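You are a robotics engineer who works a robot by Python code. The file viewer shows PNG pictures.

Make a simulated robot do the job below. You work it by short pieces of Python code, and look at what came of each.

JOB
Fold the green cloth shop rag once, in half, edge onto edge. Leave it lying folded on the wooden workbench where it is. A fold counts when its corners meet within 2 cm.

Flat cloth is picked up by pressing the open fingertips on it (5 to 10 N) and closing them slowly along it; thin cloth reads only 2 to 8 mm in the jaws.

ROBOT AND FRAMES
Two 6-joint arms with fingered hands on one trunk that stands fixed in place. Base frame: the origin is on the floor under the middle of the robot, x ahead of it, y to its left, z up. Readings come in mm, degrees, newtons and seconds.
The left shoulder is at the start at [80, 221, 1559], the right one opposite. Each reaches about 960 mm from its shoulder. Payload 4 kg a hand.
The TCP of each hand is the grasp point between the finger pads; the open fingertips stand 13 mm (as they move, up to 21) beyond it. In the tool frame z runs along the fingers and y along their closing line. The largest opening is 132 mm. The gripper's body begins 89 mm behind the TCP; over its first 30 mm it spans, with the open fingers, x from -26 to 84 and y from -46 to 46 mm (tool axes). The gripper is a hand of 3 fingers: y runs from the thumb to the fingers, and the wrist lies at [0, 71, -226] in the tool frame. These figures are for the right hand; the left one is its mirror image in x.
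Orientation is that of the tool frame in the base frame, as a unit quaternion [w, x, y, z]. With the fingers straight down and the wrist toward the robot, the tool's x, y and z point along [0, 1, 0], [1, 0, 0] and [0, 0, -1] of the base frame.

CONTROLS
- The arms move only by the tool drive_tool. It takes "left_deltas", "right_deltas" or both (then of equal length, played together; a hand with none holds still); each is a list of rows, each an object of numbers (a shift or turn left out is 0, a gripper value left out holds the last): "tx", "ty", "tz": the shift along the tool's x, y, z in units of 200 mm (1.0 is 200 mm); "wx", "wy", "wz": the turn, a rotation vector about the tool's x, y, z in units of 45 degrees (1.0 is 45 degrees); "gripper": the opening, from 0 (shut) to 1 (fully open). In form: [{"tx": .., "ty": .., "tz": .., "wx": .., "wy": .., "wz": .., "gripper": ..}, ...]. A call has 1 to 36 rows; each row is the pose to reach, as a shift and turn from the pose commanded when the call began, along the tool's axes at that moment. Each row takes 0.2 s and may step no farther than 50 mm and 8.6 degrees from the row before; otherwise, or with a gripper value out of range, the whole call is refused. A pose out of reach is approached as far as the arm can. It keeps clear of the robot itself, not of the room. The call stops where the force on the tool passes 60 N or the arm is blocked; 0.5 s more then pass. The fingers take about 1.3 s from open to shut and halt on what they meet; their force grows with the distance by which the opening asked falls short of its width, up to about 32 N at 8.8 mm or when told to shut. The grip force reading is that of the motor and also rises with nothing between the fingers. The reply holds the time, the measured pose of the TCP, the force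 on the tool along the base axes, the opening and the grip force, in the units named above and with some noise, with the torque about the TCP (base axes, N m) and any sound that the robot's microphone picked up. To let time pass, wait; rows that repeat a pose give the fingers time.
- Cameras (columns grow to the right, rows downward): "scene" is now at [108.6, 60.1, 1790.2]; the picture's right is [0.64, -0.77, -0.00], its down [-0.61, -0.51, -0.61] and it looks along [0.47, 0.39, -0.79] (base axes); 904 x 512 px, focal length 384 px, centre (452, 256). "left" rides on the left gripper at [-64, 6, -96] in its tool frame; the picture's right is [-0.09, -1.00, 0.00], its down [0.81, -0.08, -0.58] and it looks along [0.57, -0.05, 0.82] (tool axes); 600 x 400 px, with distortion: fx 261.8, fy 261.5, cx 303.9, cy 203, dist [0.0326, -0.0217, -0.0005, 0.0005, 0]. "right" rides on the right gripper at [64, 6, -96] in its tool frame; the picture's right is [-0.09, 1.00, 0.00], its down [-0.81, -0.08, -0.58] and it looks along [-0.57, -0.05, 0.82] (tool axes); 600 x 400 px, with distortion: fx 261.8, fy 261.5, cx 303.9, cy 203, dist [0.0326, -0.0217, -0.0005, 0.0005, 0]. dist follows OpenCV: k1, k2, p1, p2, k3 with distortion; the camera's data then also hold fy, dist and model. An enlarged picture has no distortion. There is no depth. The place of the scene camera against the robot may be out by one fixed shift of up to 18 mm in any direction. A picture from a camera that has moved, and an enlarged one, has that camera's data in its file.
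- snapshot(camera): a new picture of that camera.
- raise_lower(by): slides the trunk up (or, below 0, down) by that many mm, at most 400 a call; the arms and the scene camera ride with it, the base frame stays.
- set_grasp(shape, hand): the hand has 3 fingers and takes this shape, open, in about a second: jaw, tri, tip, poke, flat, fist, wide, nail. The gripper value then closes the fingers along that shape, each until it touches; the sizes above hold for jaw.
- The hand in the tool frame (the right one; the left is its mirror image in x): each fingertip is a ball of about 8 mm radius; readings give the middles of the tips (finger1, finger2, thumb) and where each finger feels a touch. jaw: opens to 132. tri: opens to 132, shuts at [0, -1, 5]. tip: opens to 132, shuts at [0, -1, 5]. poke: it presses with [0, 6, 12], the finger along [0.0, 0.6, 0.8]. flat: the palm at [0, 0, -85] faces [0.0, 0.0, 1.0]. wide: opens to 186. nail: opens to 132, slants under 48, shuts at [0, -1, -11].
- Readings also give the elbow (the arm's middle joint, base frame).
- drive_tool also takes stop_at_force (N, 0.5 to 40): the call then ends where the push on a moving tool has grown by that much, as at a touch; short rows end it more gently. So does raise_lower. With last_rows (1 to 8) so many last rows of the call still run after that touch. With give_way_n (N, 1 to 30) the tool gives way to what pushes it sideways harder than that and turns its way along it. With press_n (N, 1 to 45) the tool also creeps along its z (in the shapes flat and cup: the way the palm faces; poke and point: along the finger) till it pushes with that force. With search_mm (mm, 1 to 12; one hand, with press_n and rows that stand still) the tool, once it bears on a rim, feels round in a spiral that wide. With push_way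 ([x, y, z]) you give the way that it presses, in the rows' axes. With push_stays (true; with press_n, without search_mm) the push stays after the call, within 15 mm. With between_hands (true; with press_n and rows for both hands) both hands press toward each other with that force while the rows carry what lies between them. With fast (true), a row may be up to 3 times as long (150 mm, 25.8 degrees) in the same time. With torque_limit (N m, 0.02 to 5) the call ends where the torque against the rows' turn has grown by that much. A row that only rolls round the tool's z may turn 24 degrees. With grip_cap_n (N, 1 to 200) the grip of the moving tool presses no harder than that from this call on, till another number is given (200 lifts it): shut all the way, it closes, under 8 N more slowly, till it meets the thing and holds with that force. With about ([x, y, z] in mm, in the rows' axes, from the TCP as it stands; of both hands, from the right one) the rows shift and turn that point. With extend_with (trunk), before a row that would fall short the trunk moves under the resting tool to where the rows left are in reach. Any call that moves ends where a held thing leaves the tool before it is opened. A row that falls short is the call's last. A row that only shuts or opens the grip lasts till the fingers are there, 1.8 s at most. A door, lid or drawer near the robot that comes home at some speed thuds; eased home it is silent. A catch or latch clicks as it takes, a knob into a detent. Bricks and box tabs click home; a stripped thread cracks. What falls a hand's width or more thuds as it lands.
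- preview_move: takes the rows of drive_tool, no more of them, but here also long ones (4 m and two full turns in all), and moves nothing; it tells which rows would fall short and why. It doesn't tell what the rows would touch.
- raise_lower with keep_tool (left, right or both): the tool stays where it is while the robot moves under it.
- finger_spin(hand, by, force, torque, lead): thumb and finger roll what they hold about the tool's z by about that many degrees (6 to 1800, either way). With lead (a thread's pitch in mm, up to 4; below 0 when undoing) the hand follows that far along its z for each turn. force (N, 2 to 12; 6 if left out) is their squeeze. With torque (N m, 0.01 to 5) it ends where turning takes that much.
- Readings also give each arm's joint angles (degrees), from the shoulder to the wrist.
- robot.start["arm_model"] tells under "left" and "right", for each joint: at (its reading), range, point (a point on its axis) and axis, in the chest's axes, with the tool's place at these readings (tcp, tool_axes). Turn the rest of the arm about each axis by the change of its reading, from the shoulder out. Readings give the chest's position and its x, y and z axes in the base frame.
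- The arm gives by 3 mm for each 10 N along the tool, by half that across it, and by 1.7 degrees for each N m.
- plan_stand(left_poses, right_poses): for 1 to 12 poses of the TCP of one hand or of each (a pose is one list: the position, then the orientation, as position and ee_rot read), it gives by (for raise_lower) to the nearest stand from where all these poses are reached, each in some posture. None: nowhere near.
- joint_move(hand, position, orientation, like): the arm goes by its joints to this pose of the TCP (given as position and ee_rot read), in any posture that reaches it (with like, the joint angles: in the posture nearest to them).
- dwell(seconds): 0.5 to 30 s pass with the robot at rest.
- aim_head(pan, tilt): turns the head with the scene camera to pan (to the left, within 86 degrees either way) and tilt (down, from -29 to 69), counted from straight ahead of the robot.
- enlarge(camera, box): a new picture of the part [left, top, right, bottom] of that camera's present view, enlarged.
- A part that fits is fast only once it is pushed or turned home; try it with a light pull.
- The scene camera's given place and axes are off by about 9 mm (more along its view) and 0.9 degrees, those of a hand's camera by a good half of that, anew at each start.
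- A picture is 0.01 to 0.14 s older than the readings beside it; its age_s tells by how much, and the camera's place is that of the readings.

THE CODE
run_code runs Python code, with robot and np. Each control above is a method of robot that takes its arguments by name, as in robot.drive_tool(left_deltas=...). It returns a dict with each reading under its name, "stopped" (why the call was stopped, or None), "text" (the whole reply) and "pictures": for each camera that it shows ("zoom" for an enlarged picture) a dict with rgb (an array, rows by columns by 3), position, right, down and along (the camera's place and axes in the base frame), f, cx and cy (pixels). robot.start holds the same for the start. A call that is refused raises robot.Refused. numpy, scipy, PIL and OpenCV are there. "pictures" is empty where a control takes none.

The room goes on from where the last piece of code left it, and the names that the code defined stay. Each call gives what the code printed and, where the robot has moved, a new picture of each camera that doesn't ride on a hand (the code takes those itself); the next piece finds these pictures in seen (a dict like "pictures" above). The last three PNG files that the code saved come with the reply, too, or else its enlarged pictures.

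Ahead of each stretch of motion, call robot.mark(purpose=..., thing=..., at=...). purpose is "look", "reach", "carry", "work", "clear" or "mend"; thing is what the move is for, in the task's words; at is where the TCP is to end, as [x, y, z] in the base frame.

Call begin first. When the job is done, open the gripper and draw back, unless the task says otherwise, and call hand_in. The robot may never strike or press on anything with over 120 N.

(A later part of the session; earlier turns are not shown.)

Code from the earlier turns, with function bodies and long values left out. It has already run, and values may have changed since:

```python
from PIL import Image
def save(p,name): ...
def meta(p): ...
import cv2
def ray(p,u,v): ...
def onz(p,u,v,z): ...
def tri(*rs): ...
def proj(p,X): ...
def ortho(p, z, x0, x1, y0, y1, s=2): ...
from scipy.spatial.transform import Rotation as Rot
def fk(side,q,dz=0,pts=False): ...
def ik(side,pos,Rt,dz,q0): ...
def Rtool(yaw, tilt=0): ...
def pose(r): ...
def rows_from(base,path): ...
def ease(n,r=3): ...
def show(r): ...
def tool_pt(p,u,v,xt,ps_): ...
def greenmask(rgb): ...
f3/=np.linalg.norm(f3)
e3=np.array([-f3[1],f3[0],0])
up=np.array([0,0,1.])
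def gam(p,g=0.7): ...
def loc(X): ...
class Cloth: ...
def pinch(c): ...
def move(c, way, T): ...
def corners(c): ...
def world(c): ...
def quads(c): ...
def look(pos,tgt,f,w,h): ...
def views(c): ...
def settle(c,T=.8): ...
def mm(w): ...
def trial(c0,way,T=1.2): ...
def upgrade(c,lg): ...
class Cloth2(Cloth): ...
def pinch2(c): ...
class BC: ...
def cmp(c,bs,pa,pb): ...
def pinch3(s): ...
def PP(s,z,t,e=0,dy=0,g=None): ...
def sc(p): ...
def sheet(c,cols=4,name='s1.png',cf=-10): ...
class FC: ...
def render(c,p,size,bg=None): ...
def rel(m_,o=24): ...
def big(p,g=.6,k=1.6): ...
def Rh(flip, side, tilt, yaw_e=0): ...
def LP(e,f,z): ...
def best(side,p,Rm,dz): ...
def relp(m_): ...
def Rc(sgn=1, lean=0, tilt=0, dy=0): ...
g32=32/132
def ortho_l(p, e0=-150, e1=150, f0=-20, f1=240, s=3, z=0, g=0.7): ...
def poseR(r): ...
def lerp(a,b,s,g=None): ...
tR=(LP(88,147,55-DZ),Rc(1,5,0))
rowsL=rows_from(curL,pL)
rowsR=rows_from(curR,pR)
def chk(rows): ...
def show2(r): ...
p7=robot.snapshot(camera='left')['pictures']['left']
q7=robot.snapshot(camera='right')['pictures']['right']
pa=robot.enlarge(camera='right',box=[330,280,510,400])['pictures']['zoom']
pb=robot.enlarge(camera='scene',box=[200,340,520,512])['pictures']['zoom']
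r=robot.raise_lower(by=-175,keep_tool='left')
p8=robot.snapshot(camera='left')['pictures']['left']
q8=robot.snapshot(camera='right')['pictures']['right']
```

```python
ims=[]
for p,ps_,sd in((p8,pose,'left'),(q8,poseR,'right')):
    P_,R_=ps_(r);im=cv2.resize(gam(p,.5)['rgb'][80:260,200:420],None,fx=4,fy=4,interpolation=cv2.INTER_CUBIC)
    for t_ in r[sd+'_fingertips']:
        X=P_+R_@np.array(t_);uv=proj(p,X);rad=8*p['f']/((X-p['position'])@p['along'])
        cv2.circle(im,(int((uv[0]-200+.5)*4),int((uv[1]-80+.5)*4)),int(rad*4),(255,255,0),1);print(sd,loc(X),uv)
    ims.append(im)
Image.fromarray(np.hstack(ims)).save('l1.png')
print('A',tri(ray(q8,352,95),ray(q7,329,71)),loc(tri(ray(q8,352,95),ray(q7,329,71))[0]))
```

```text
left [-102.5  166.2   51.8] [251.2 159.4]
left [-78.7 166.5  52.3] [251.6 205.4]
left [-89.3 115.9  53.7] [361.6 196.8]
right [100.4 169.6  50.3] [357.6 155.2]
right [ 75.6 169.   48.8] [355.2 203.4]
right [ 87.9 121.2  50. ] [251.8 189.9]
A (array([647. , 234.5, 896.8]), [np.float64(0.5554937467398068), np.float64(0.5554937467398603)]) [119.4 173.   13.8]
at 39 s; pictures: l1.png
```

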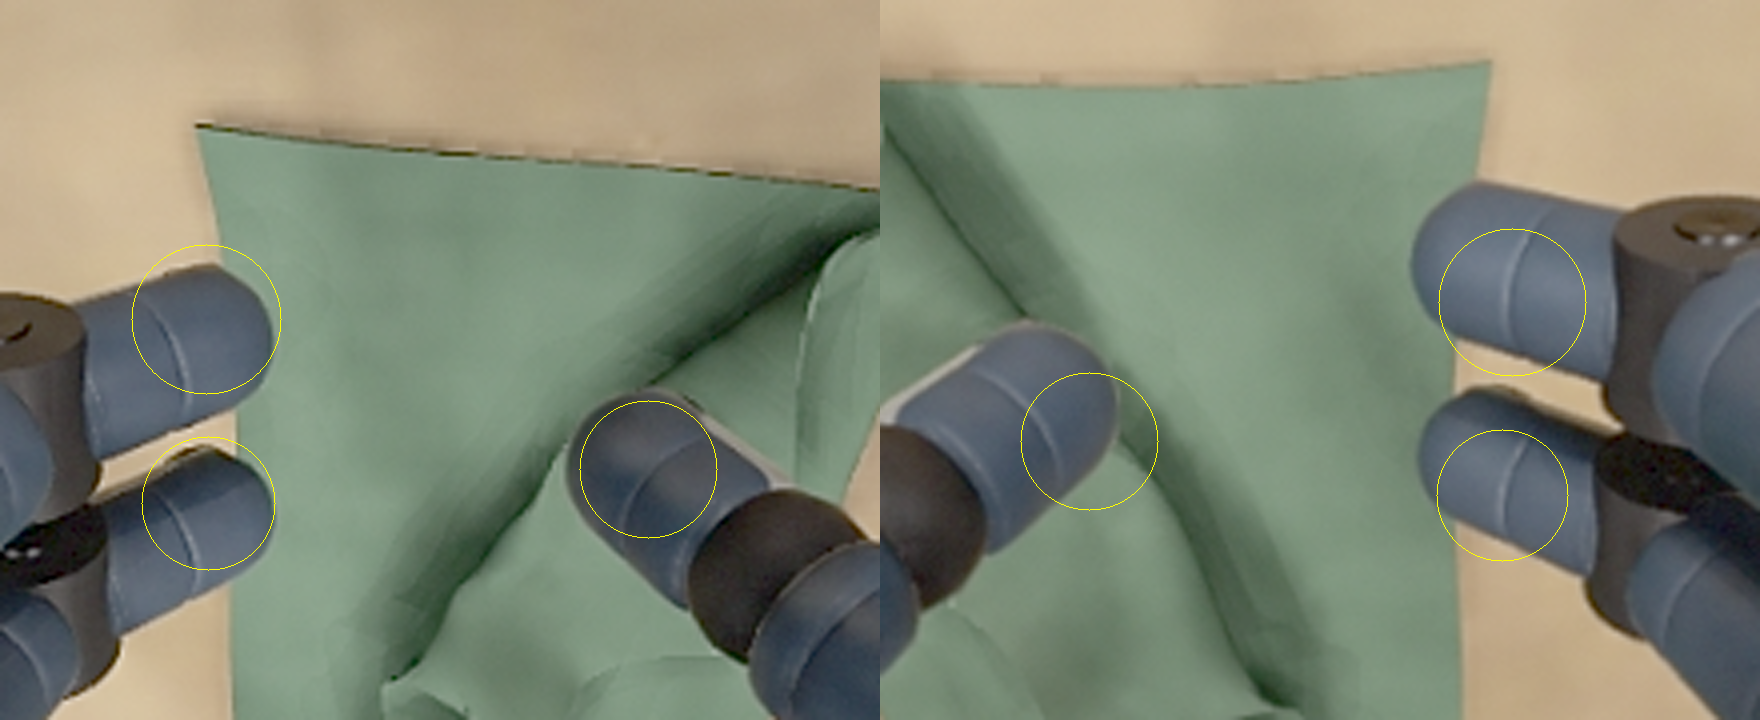

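```python
curL=pose(r);curR=poseR(r)
tL=(LP(-87.5,143,17),Rc(1,0,0));tR=(LP(88,144,17),Rc(1,4,0))
ss=ease(6,2)
rowsL=rows_from(curL,[lerp(curL,tL,s) for s in ss]);rowsR=rows_from(curR,[lerp(curR,tR,s) for s in ss])
def ext(rows,cur,poses): return rows+rows_from(cur,poses)
t=robot.preview_move(left_deltas=rowsL+rows_from(curL,[(LP(-87.5,143,5),tL[1],None)]),right_deltas=rowsR+rows_from(curR,[(LP(88,142,5),tR[1],None)]))['text'];print(t)
def both(e0=-140,e1=140,f0=40,f1=210):
    global pL_,pR_
    pL_=robot.snapshot(camera='left')['pictures']['left'];pR_=robot.snapshot(camera='right')['pictures']['right']
    Image.fromarray(cv2.resize(np.hstack([gam(pL_)['rgb'],gam(pR_)['rgb']]),None,fx=1.4,fy=1.4,interpolation=cv2.INTER_CUBIC)).save('l1.png')
if 'fall short' not in t:
    robot.mark(purpose='reach',thing='green cloth shop rag',at=[float(x) for x in tL[0]])
    r=robot.drive_tool(left_deltas=rowsL,right_deltas=rowsR);show2(r);both()
    Image.fromarray(np.hstack([ortho_l(pL_,-140,140,40,210),ortho_l(pR_,-140,140,40,210)])).save('o1.png')
```

```text
every row is in reach
left fingertips at the last pose, as now bent (base frame): [[442.0, 310.0, 881.0], [464.0, 302.0, 881.0], [469.0, 354.0, 882.0]]
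right fingertips at the last pose, as now bent (base frame): [[632.0, 249.0, 884.0], [609.0, 256.0, 882.0], [635.0, 298.0, 884.0]]
stopped None t 41.2 chest [3.3, 1.0, 1382.6]
left loc [-87.3 142.9  14.4] F [0.3, -0.1, 0.1] None gap 33.9 grip 0.1 tips [[-12.8, 23.9, 5.6], [11.0, 24.2, 5.0], [0.5, -26.4, 3.8]] q [6.4, -0.7, 0.0, 117.1, -35.9, -95.4, -125.3] elbow [111.6, 226.0, 1007.8]
right loc [ 86.8 142.9  16.6] F [0.0, 0.4, -0.4] None gap 32.1 grip 0.1 tips [[12.4, 23.2, 5.4], [-12.4, 22.6, 4.8], [-0.2, -25.2, 4.6]] q [-40.5, 53.6, 0.0, 32.2, 21.3, -50.1, 139.2] elbow [327.6, -10.8, 1188.9]
at 41 s; pictures: scene, l1.png, o1.png
```

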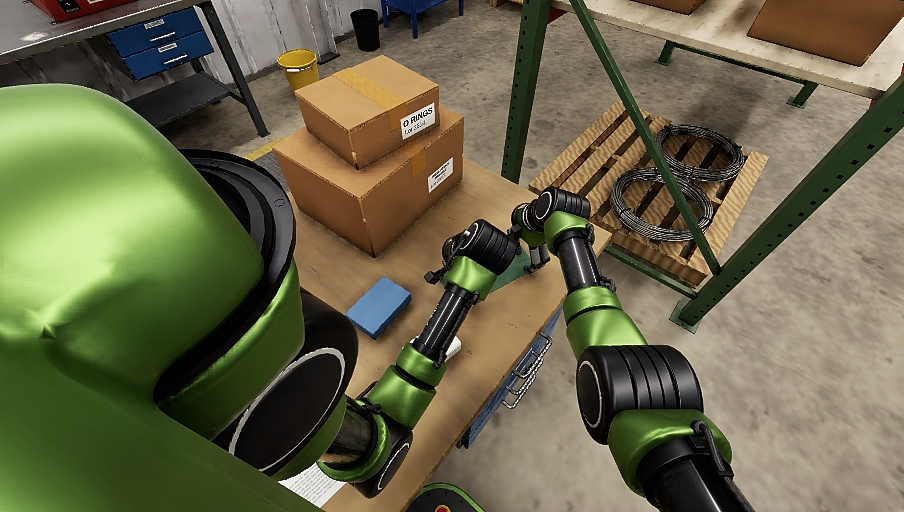

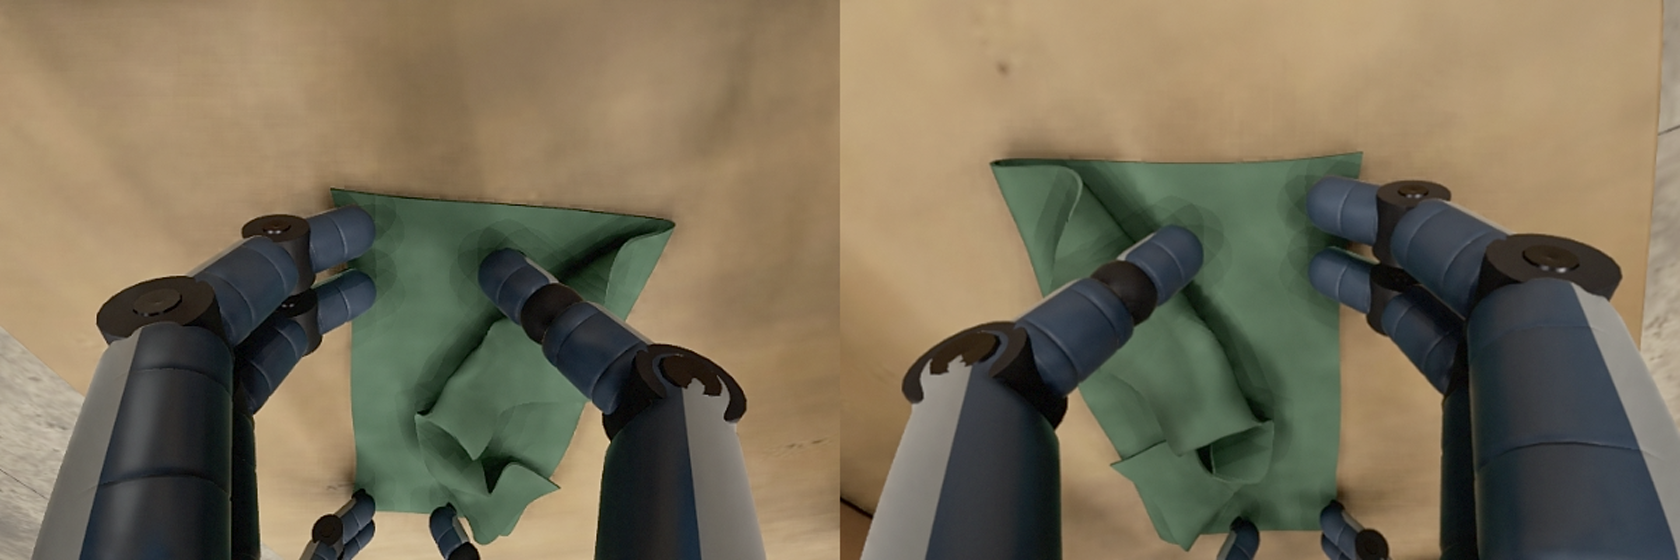

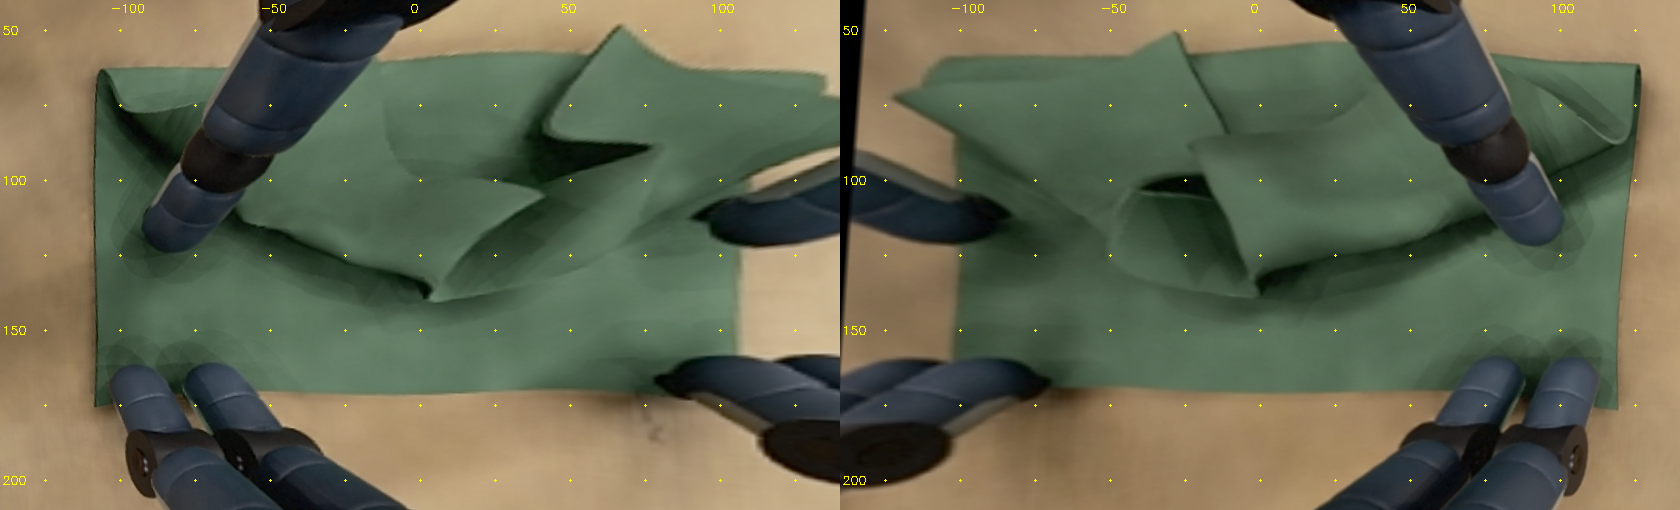

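```python
pa=robot.enlarge(camera='right',box=[180,110,390,250])['pictures']['zoom'];save(big(pa,.6,1.5),'z1.png')
pb=robot.enlarge(camera='left',box=[240,320,360,400])['pictures']['zoom'];save(big(pb,.6,1.5),'z2.png')
```

```text
at 41 s; pictures: z1.png, z2.png
```

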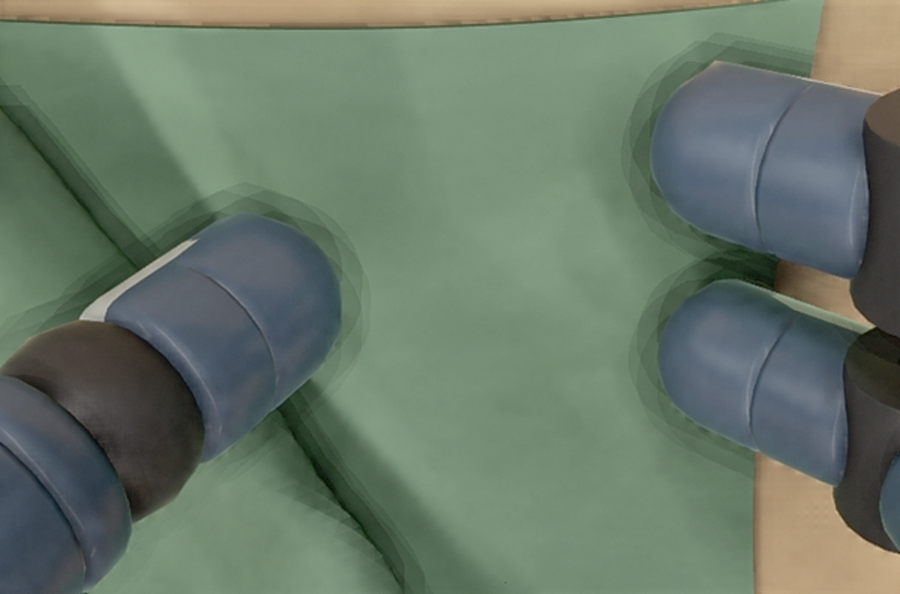

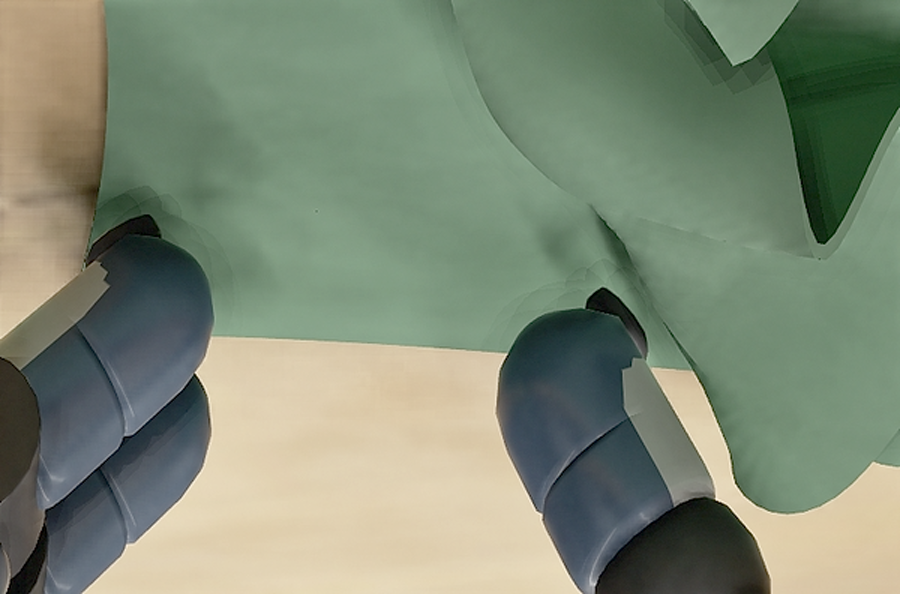

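```python
def closing(g0,dy=0):
    return [dict(ty=dy/200)]*6+[dict(ty=dy/200,gripper=float(g0*(1-i/9))) for i in range(1,10)]+[dict(ty=dy/200,gripper=0.)]*2
preL=loc(pose(r)[0]);preR=loc(poseR(r)[0])
robot.mark(purpose='work',thing='green cloth shop rag',at=[float(x) for x in LP(-87.3,143,10)])
r=robot.drive_tool(left_deltas=closing(g32),right_deltas=closing(g32,0.8),press_n=7);show2(r);both()
Image.fromarray(np.hstack([ortho_l(pL_,-140,140,40,210),ortho_l(pR_,-140,140,40,210)])).save('o1.png')
```

```text
stopped None t 47.2 chest [2.2, 0.0, 1382.6]
left loc [-87.6 144.1   9.5] F [0.1, -0.4, 6.3] [0.17, -0.28, 6.22] gap 7.4 grip 32.0 tips [[-12.2, 5.7, 2.2], [11.7, 5.6, 2.4], [-0.5, -5.7, 1.2]] q [6.4, -0.9, 0.0, 116.2, -35.8, -94.4, -124.6] elbow [112.1, 222.7, 1005.6]
right loc [ 87.6 143.2   8. ] F [-0.2, 0.2, 6.6] [-0.47, -0.21, 6.11] gap 3.0 grip 31.7 tips [[12.2, 2.3, 2.4], [-12.2, 3.1, 0.8], [0.0, -1.5, 0.5]] q [-40.3, 55.2, 0.0, 27.3, 22.6, -47.2, 137.4] elbow [330.9, -8.8, 1198.3]
at 47 s; pictures: scene, l1.png, o1.png
```

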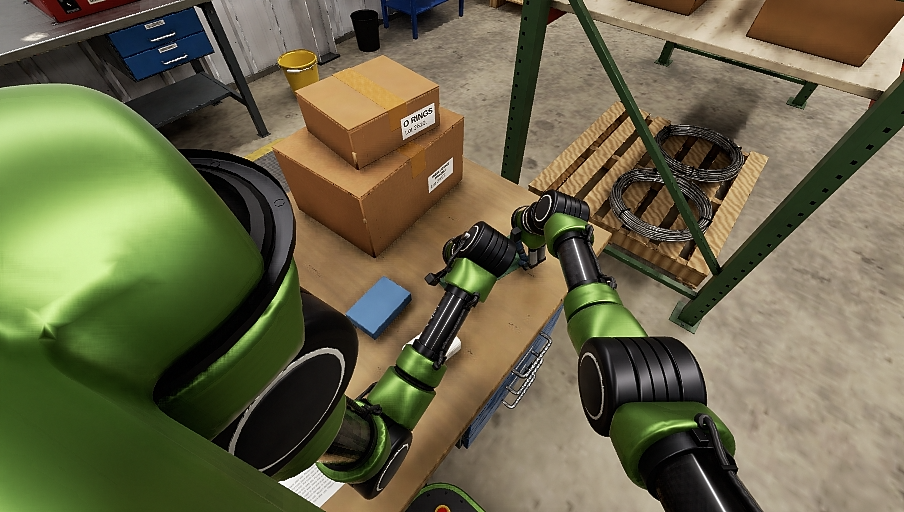

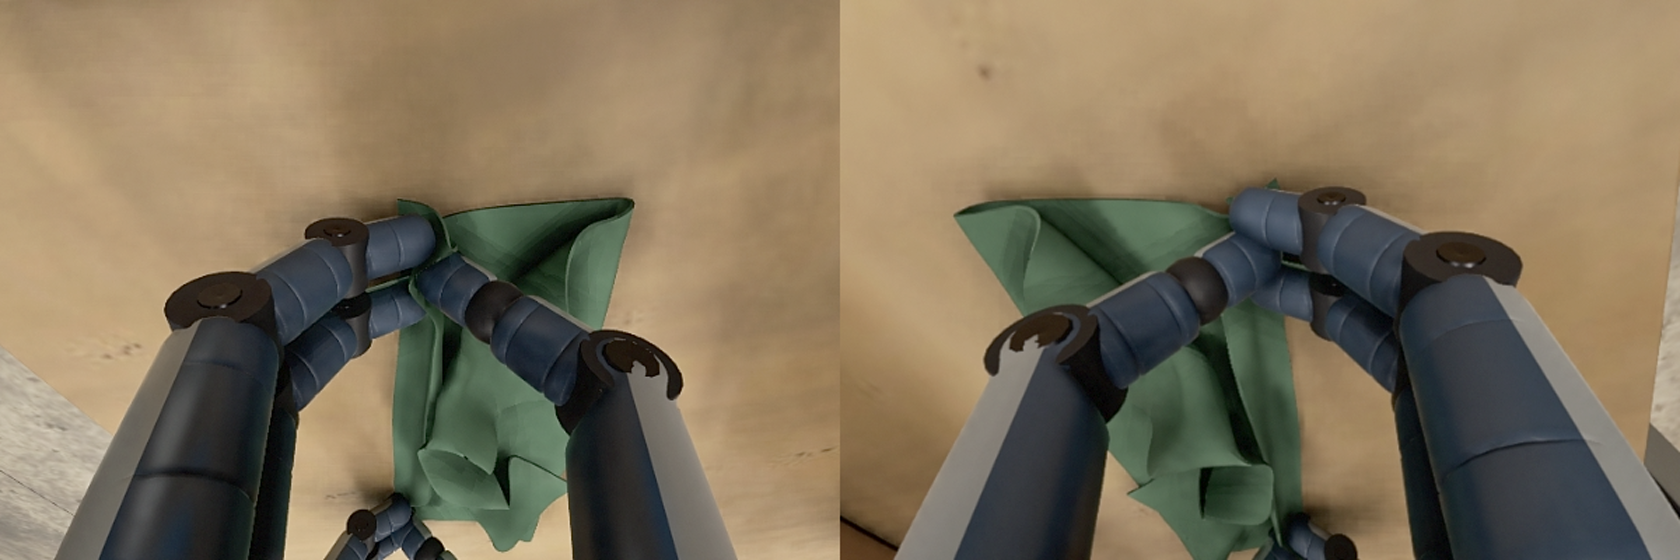

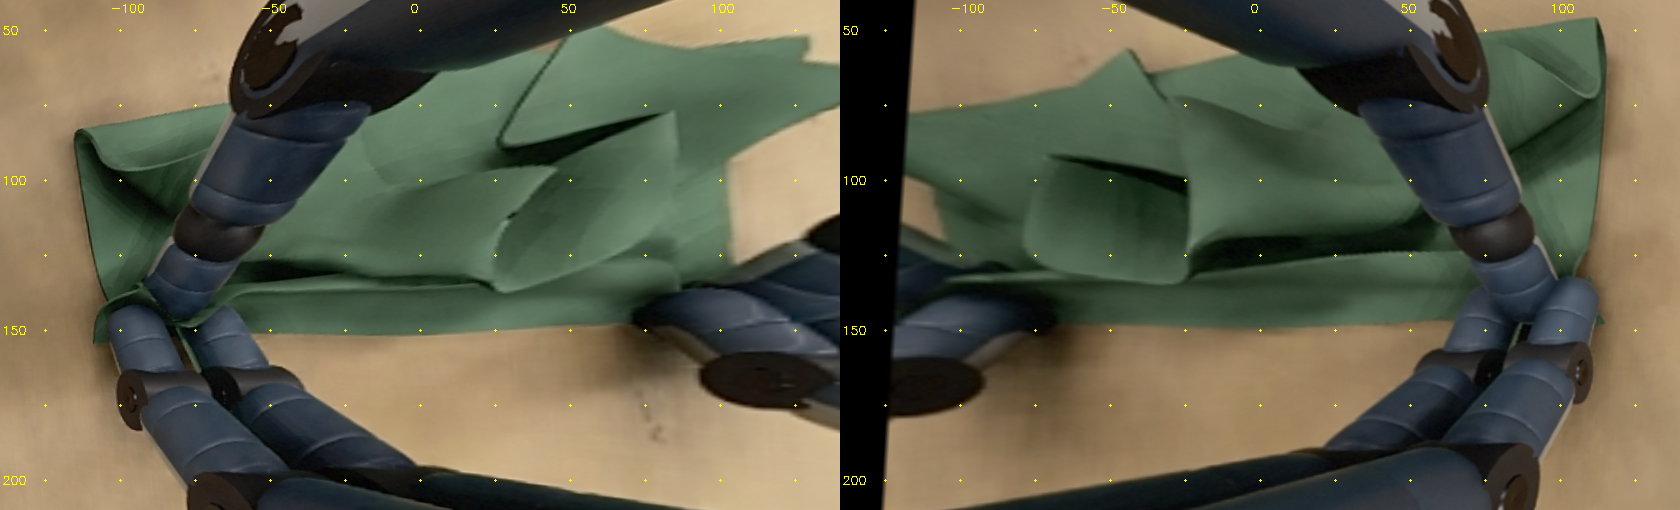

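```python
print(r['text'])
for sd,ps_ in(('left',pose),('right',poseR)):
    P_,R_=ps_(r);print(sd,[np.round(np.array([R_[:,i]@e3,R_[:,i]@f3,R_[2,i]])*100,1) for i in range(3)],[loc(P_+R_@np.array(t_)) for t_ in r[sd+'_fingertips']])
pa=robot.enlarge(camera='right',box=[230,110,365,245])['pictures']['zoom'];save(big(pa,.55,1.5),'z1.png')
pb=robot.enlarge(camera='left',box=[230,330,335,400])['pictures']['zoom'];save(big(pb,.55,1.5),'z2.png')
pc=robot.enlarge(camera='left',box=[240,120,390,270])['pictures']['zoom'];save(big(pc,.55,1.5),'z3.png')
```

```text
time_s: 47.2
left_position: [460.3, 328.4, 892.5]
left_ee_rot: [-0.001, 0.987, -0.163, 0.001]
left_wrist_force: [0.1, -0.4, 6.3]
left_mean force: [0.17, -0.28, 6.22]
left_moment: [-0.04, -0.01, 0.0]
left_finger_gap: 7.4
left_grip_force: 32.0
left_shape: jaw
left_fingertips: [[-12.2, 5.7, 2.2], [11.7, 5.6, 2.4], [-0.5, -5.7, 1.2]]
left_joint angles: [6.4, -0.9, 0.0, 116.2, -35.8, -94.4, -124.6]
left_elbow: [112.1, 222.7, 1005.6]
right_position: [626.5, 272.9, 891.0]
right_ee_rot: [0.004, 0.986, -0.163, 0.038]
right_wrist_force: [-0.2, 0.2, 6.6]
right_mean force: [-0.47, -0.21, 6.11]
right_moment: [0.03, 0.01, 0.0]
right_finger_gap: 3.0
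right_grip_force: 31.7
right_shape: jaw
right_fingertips: [[12.2, 2.3, 2.4], [-12.2, 3.1, 0.8], [0.0, -1.5, 0.5]]
right_joint angles: [-40.3, 55.2, 0.0, 27.3, 22.6, -47.2, 137.4]
right_elbow: [330.9, -8.8, 1198.3]
left joints allow a turn about the tool's z of: [40.0, -30.0]
right joints allow a turn about the tool's z of: [20.0, 0.0]
trunk travel left (down, up): [-636.0, 204.0]
chest position: [2.2, 0.0, 1382.6]
chest axes: [[1.0, 0.0, -0.0014], [0.0, 1.0, -0.0007], [0.0014, 0.0007, 1.0]]
head pan, tilt: [39.8, 52.1]
left [array([100. ,  -0. ,   0.2]), array([  0. , 100. ,  -0.2]), array([   0.2,   -0.2, -100. ])] [array([-99.8, 149.8,   7.3]), array([-75.9, 149.7,   7.1]), array([-88.1, 138.4,   8.3])]
right [array([99.7,  0. ,  7.6]), array([ -0. , 100. ,  -0.4]), array([  7.6,  -0.4, -99.7])] [array([100. , 145.5,   6.5]), array([ 75.5, 146.3,   6.3]), array([ 87.6, 141.7,   7.5])]
at 47 s; pictures: z1.png, z2.png, z3.png
```

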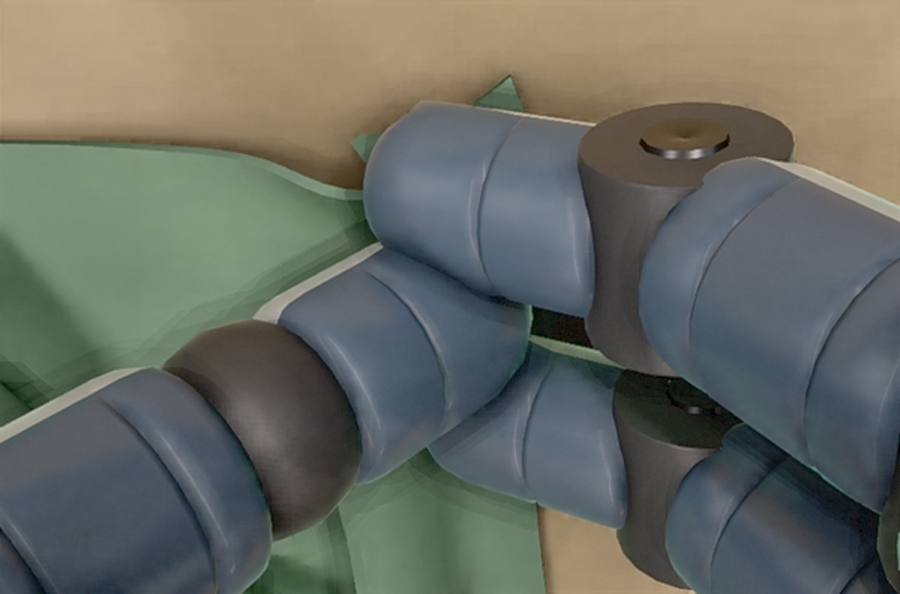

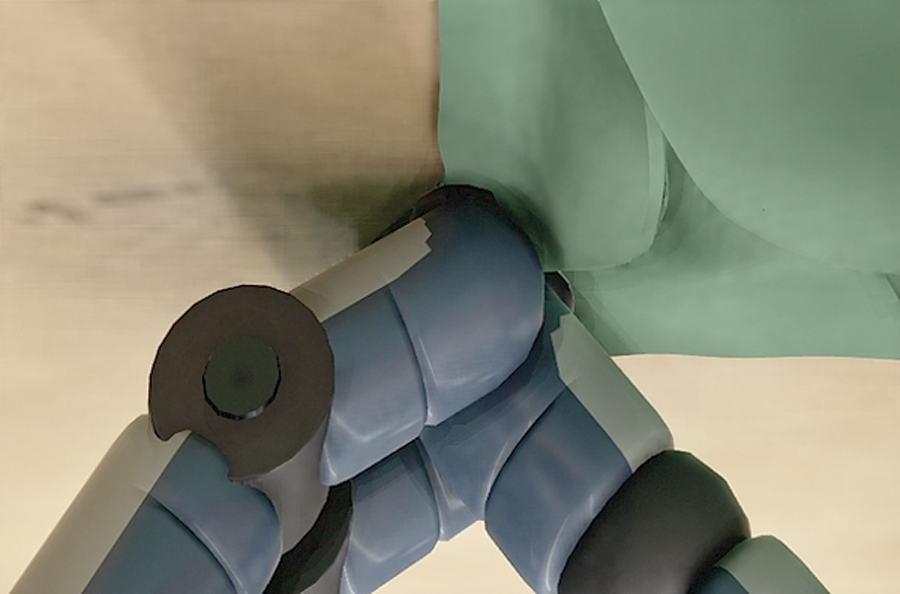

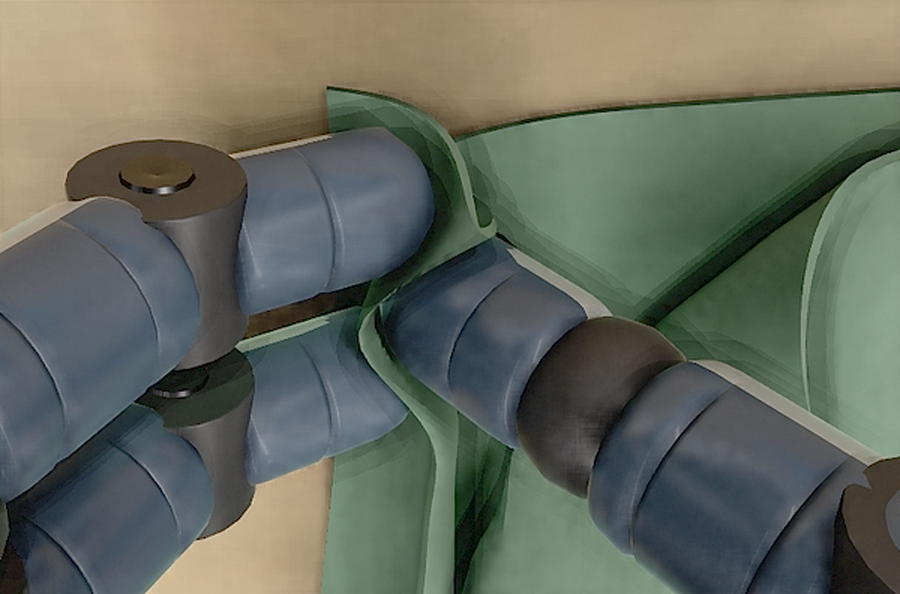

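```python
curL=pose(r);curR=poseR(r);g30=30/132
ss=ease(8,1)
rowsL=rows_from(curL,[(curL[0]+f3*20*s,curL[1],None) for s in ss])
rowsR=rows_from(curR,[(curR[0]+f3*21*s,curR[1],float((3+27*(i+1)/8)/132)) for i,s in enumerate(ss)])
print(robot.preview_move(left_deltas=rowsL,right_deltas=rowsR)['text'])
robot.mark(purpose='mend',thing='green cloth shop rag',at=[float(x) for x in curR[0]+f3*21])
r=robot.drive_tool(left_deltas=rowsL,right_deltas=rowsR,press_n=3);show2(r);both()
Image.fromarray(np.hstack([ortho_l(pL_,-140,140,60,230),ortho_l(pR_,-140,140,60,230)])).save('o1.png')
```

```text
every row is in reach
left fingertips at the last pose, as now bent (base frame): [[441.0, 308.0, 887.0], [463.0, 300.0, 887.0], [456.0, 316.0, 888.0]]
right fingertips at the last pose, as now bent (base frame): [[631.0, 246.0, 888.0], [608.0, 253.0, 887.0], [620.0, 253.0, 889.0]]
stopped None t 49.7 chest [2.8, 1.6, 1382.0]
left loc [-88.3 164.7   9. ] F [0.3, 0.0, 1.9] None gap 7.3 grip 31.8 tips [[-12.2, 5.7, 2.2], [11.7, 5.6, 2.4], [-0.5, -5.7, 1.2]] q [3.4, -2.1, 0.0, 117.6, -36.9, -96.2, -122.6] elbow [105.7, 219.7, 1009.1]
right loc [ 87.7 166.1  12.4] F [-0.4, -1.1, 5.1] None gap 34.7 grip 0.1 tips [[11.6, 21.3, 4.6], [-11.8, 27.7, 6.4], [0.4, -26.0, 3.8]] q [-39.4, 47.7, 0.0, 42.7, 20.7, -54.9, 140.1] elbow [312.3, -27.7, 1159.4]
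right_touch [None, [-15.9, 28.3, 15.1], None]
at 50 s; pictures: scene, l1.png, o1.png
```

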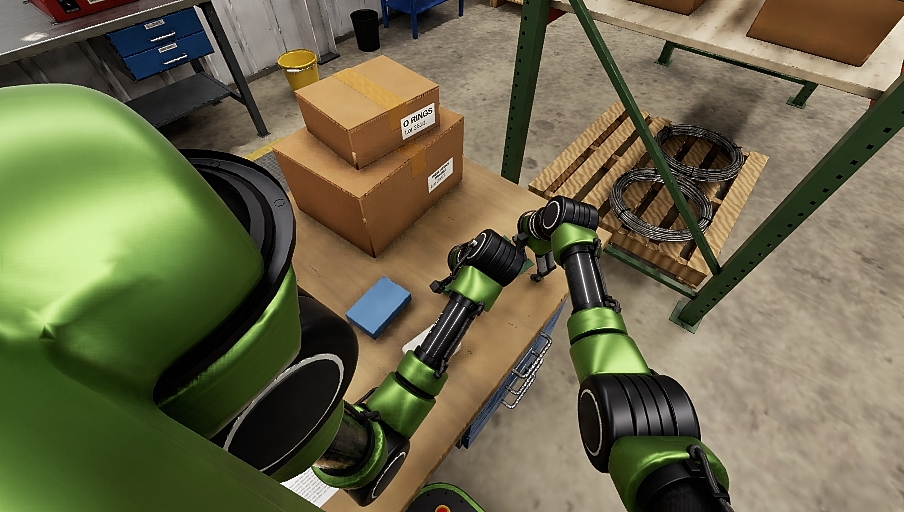

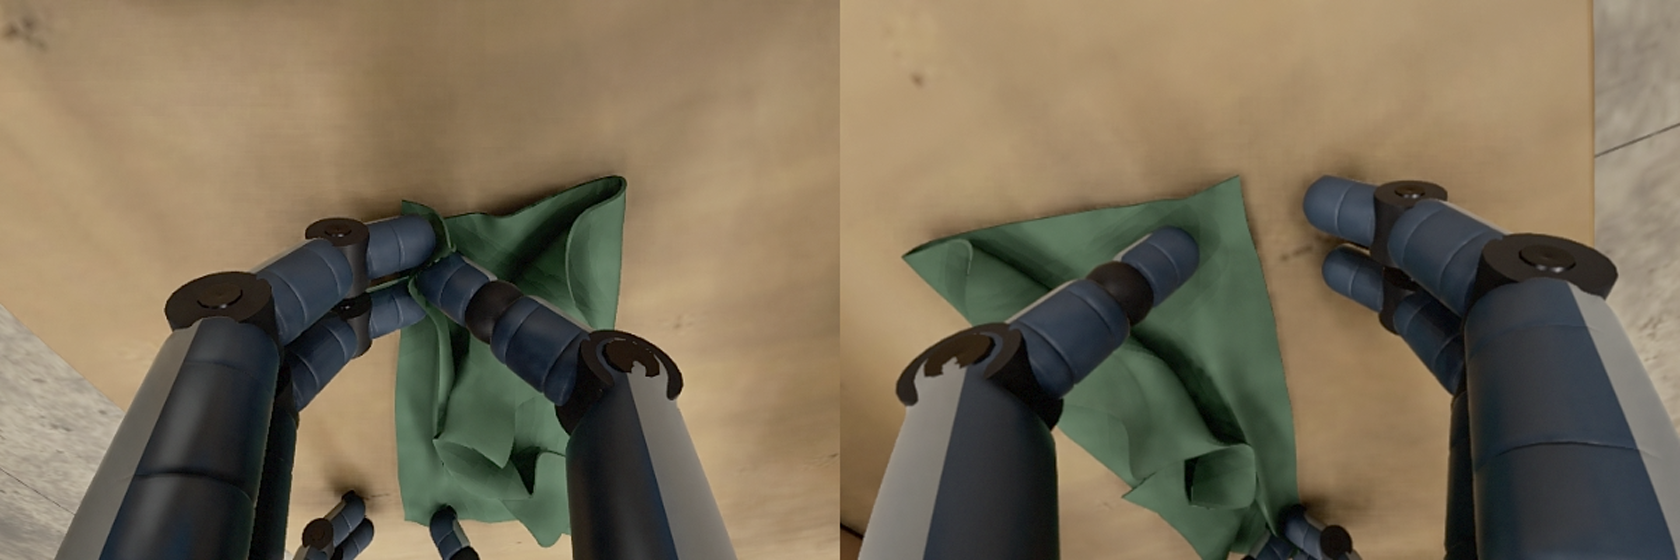

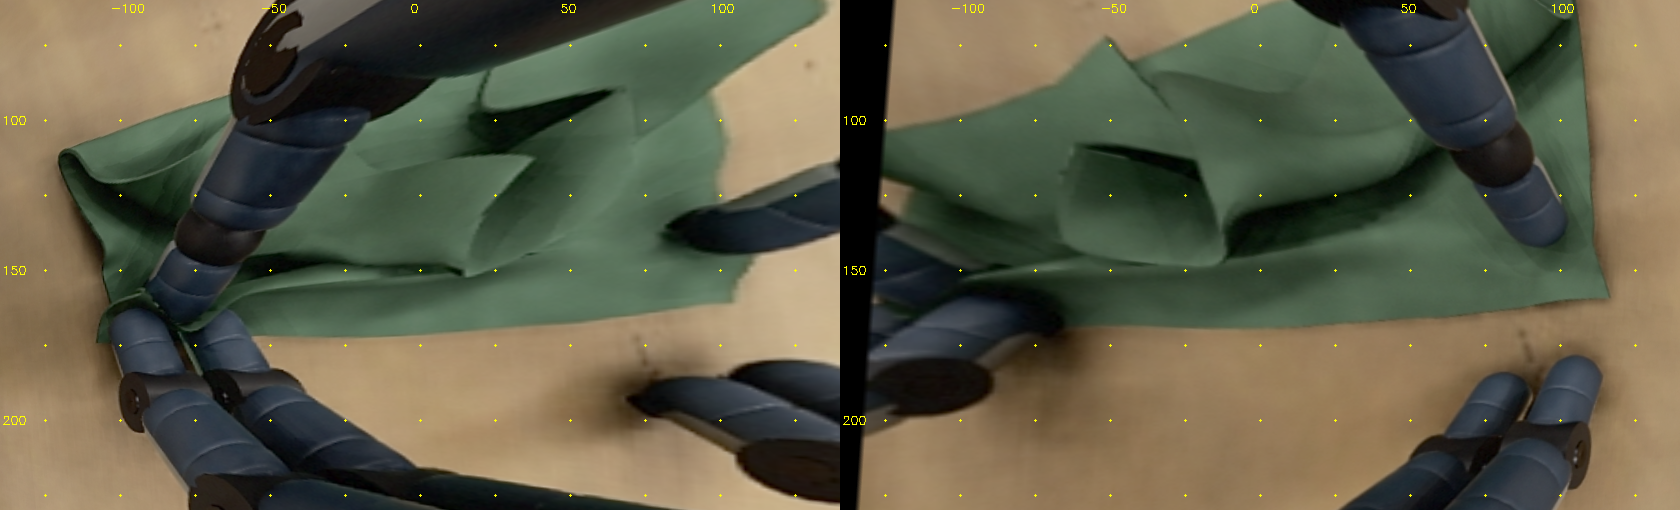

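```python
curR=poseR(r);lR=loc(curR[0])
path=[]
for i,s in enumerate(ease(11,2)):
    k=min(1,(i+1)/4);u=max(0,(s-.15)/.85)
    path.append((LP(lR[0],lR[1]+34*u,lR[2]+0.5*k),Rc(1,4.3-2.8*k,0.2-4.7*k),None))
rowsR=rows_from(curR,path)
t=robot.preview_move(right_deltas=rowsR)['text'];print(t)
if 'fall short' not in t:
    robot.mark(purpose='mend',thing='green cloth shop rag',at=[float(x) for x in path[-1][0]])
    r=robot.drive_tool(right_deltas=rowsR,press_n=4);show2(r);both()
    Image.fromarray(np.hstack([ortho_l(pL_,-140,140,60,230),ortho_l(pR_,-140,140,60,230)])).save('o1.png')
    P_,R_=poseR(r);print([loc(P_+R_@np.array(t_)) for t_ in r['right_fingertips']])
```

```text
every row is in reach
right fingertips at the last pose, as now bent (base frame): [[613.0, 195.0, 891.0], [588.0, 197.0, 890.0], [617.0, 243.0, 888.0]]
stopped None t 52.6 chest [3.0, 1.6, 1381.9]
left loc [-88.4 164.5   8.9] F [1.2, -0.2, 3.0] None gap 7.3 grip 31.7 tips [[-12.2, 5.7, 2.2], [11.7, 5.6, 2.4], [-0.5, -5.7, 1.2]] q [3.4, -2.1, 0.0, 117.6, -36.9, -96.2, -122.6] elbow [105.7, 219.7, 1009.1]
right loc [ 86.7 199.1  13.2] F [1.7, 0.0, 2.1] None gap 30.8 grip 0.1 tips [[12.1, 23.0, 4.8], [-12.2, 22.7, 4.3], [0.1, -22.6, 4.5]] q [-37.8, 45.3, 0.0, 48.1, 20.2, -63.3, 141.3] elbow [310.2, -39.5, 1143.5]
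[array([ 99.1, 222.3,  10.5]), array([ 74.8, 222.1,  10.3]), array([ 86.8, 176.9,   7. ])]
at 53 s; pictures: scene, l1.png, o1.png
```

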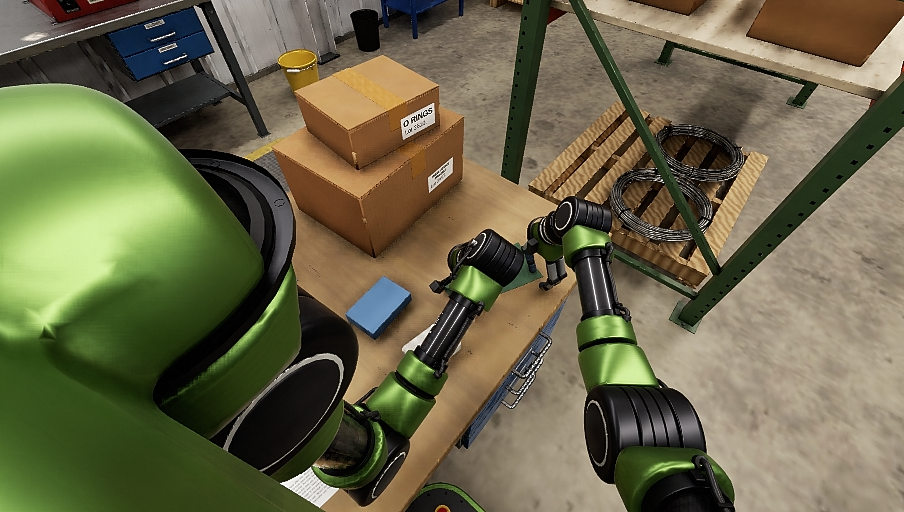

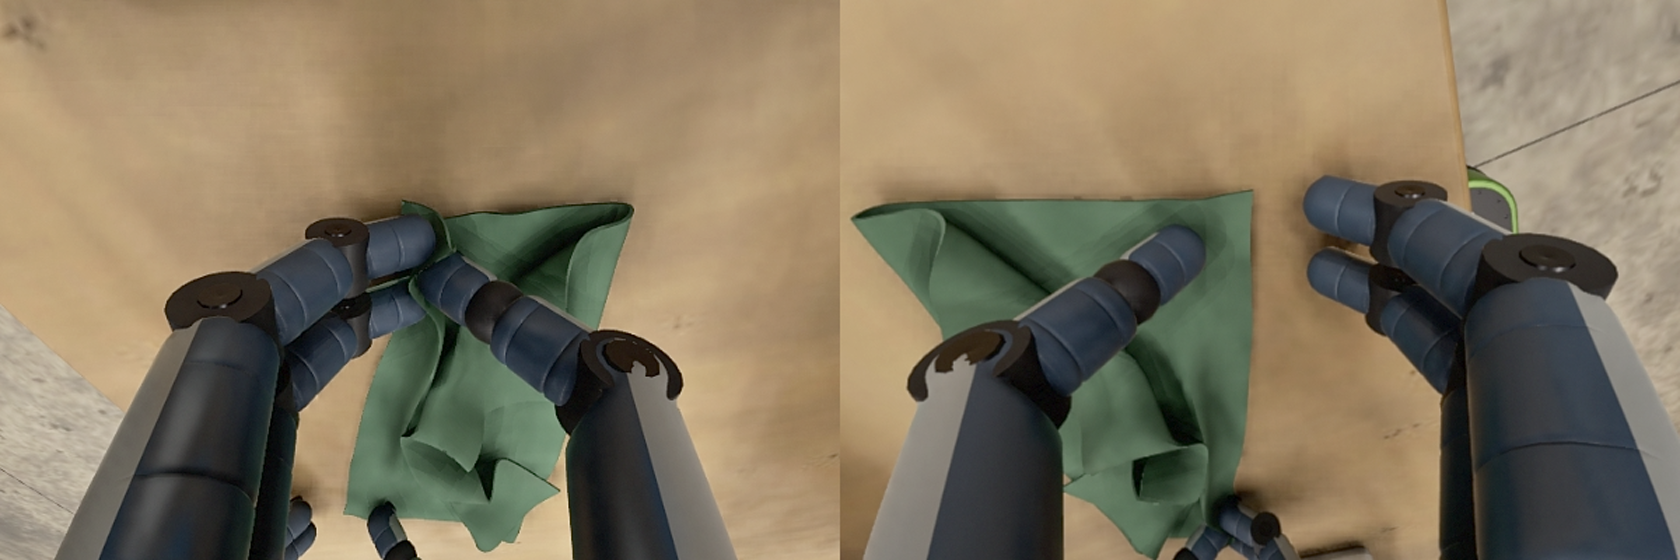

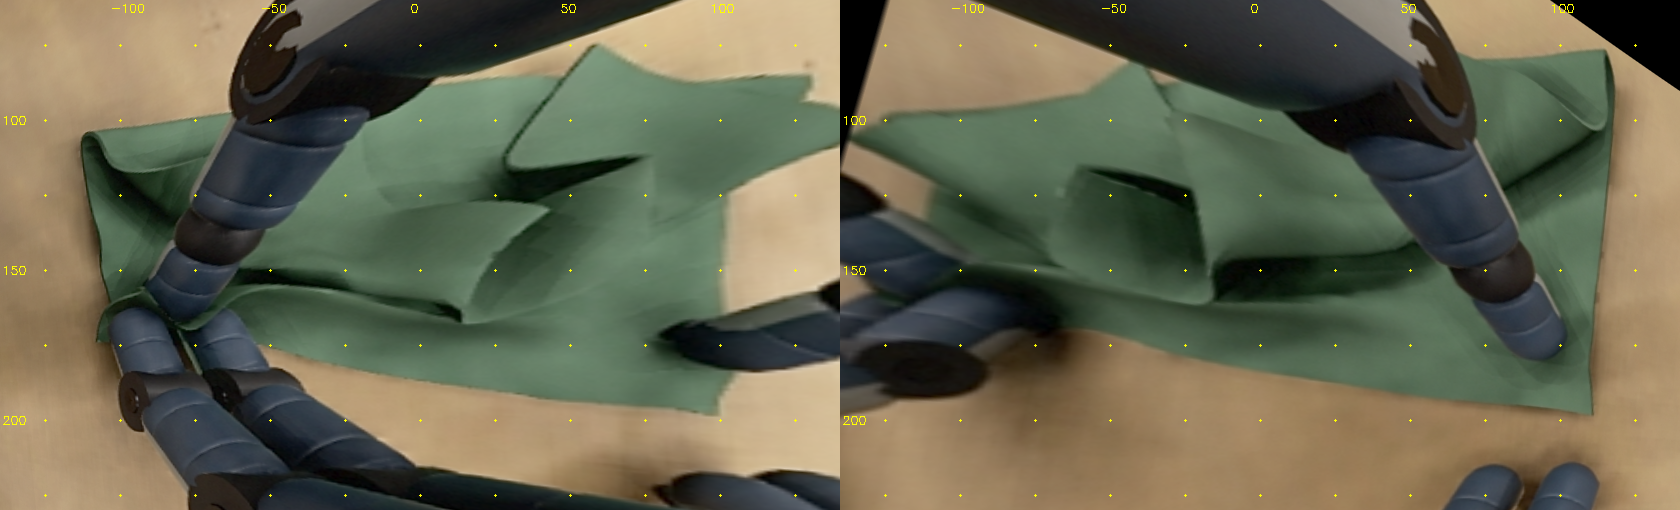

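```python
curR=poseR(r)
tR=(LP(82,166.5,15.5),Rc(1,0.5,-0.8,-4));print('y axis',tR[1][:,1]@e3,tR[1][:,1]@f3)
path=[]
for s,h in zip((0.02,.15,.4,.7,.92,1,1),(5,9,10,9,6,3,0)):
    p,Rm,_=lerp(curR,tR,s);path.append((p+up*h,Rm,None))
rowsR=rows_from(curR,path)
t=robot.preview_move(right_deltas=rowsR+rows_from(curR,[(tR[0]-up*10,tR[1],None)]))['text'];print(t)
def mom(sd,n=6):
    M=[];Fz=[]
    for i in range(n):
        z=robot.snapshot(camera=sd)
        if sd+'_moment' not in z: return None
        M.append(z[sd+'_moment']);Fz.append(z[sd+'_wrist_force'])
    M=np.mean(M,0);return np.round([M@e3*1000,M@f3*1000]),np.mean(Fz,0)
if 'fall short' not in t:
    robot.mark(purpose='reach',thing='green cloth shop rag',at=[float(x) for x in tR[0]])
    r=robot.drive_tool(right_deltas=rowsR);show2(r);print('free',mom('right'));both()
    Image.fromarray(np.hstack([ortho_l(pL_,-140,140,60,230),ortho_l(pR_,-140,140,60,230)])).save('o1.png')
    P_,R_=poseR(r);print([loc(P_+R_@np.array(t_)) for t_ in r['right_fingertips']])
```

```text
y axis -0.06974967416273958 0.9974668117157426
every row is in reach
right fingertips at the last pose, as now bent (base frame): [[617.0, 226.0, 883.0], [595.0, 236.0, 883.0], [624.0, 273.0, 883.0]]
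stopped None t 54.5 chest [3.8, 0.6, 1382.2]
left loc [-88.4 164.5   8.9] F [0.6, -0.2, 2.7] None gap 7.3 grip 31.8 tips [[-12.2, 5.7, 2.2], [11.7, 5.6, 2.4], [-0.5, -5.7, 1.2]] q [3.4, -2.2, 0.0, 117.7, -36.9, -96.2, -122.6] elbow [105.7, 219.7, 1009.1]
right loc [ 83.7 166.2  14.5] F [0.5, 0.6, -0.2] None gap 30.0 grip 0.0 tips [[12.1, 23.0, 4.8], [-12.2, 22.7, 4.3], [0.4, -24.1, 4.0]] q [-39.1, 49.8, 0.0, 39.4, 20.9, -55.4, 145.0] elbow [321.9, -27.1, 1168.9]
free None
[array([ 94.2, 190.1,  10.1]), array([ 70. , 188.1,  10.6]), array([ 85.8, 142.3,  10.1])]
at 54 s; pictures: scene, l1.png, o1.png
```

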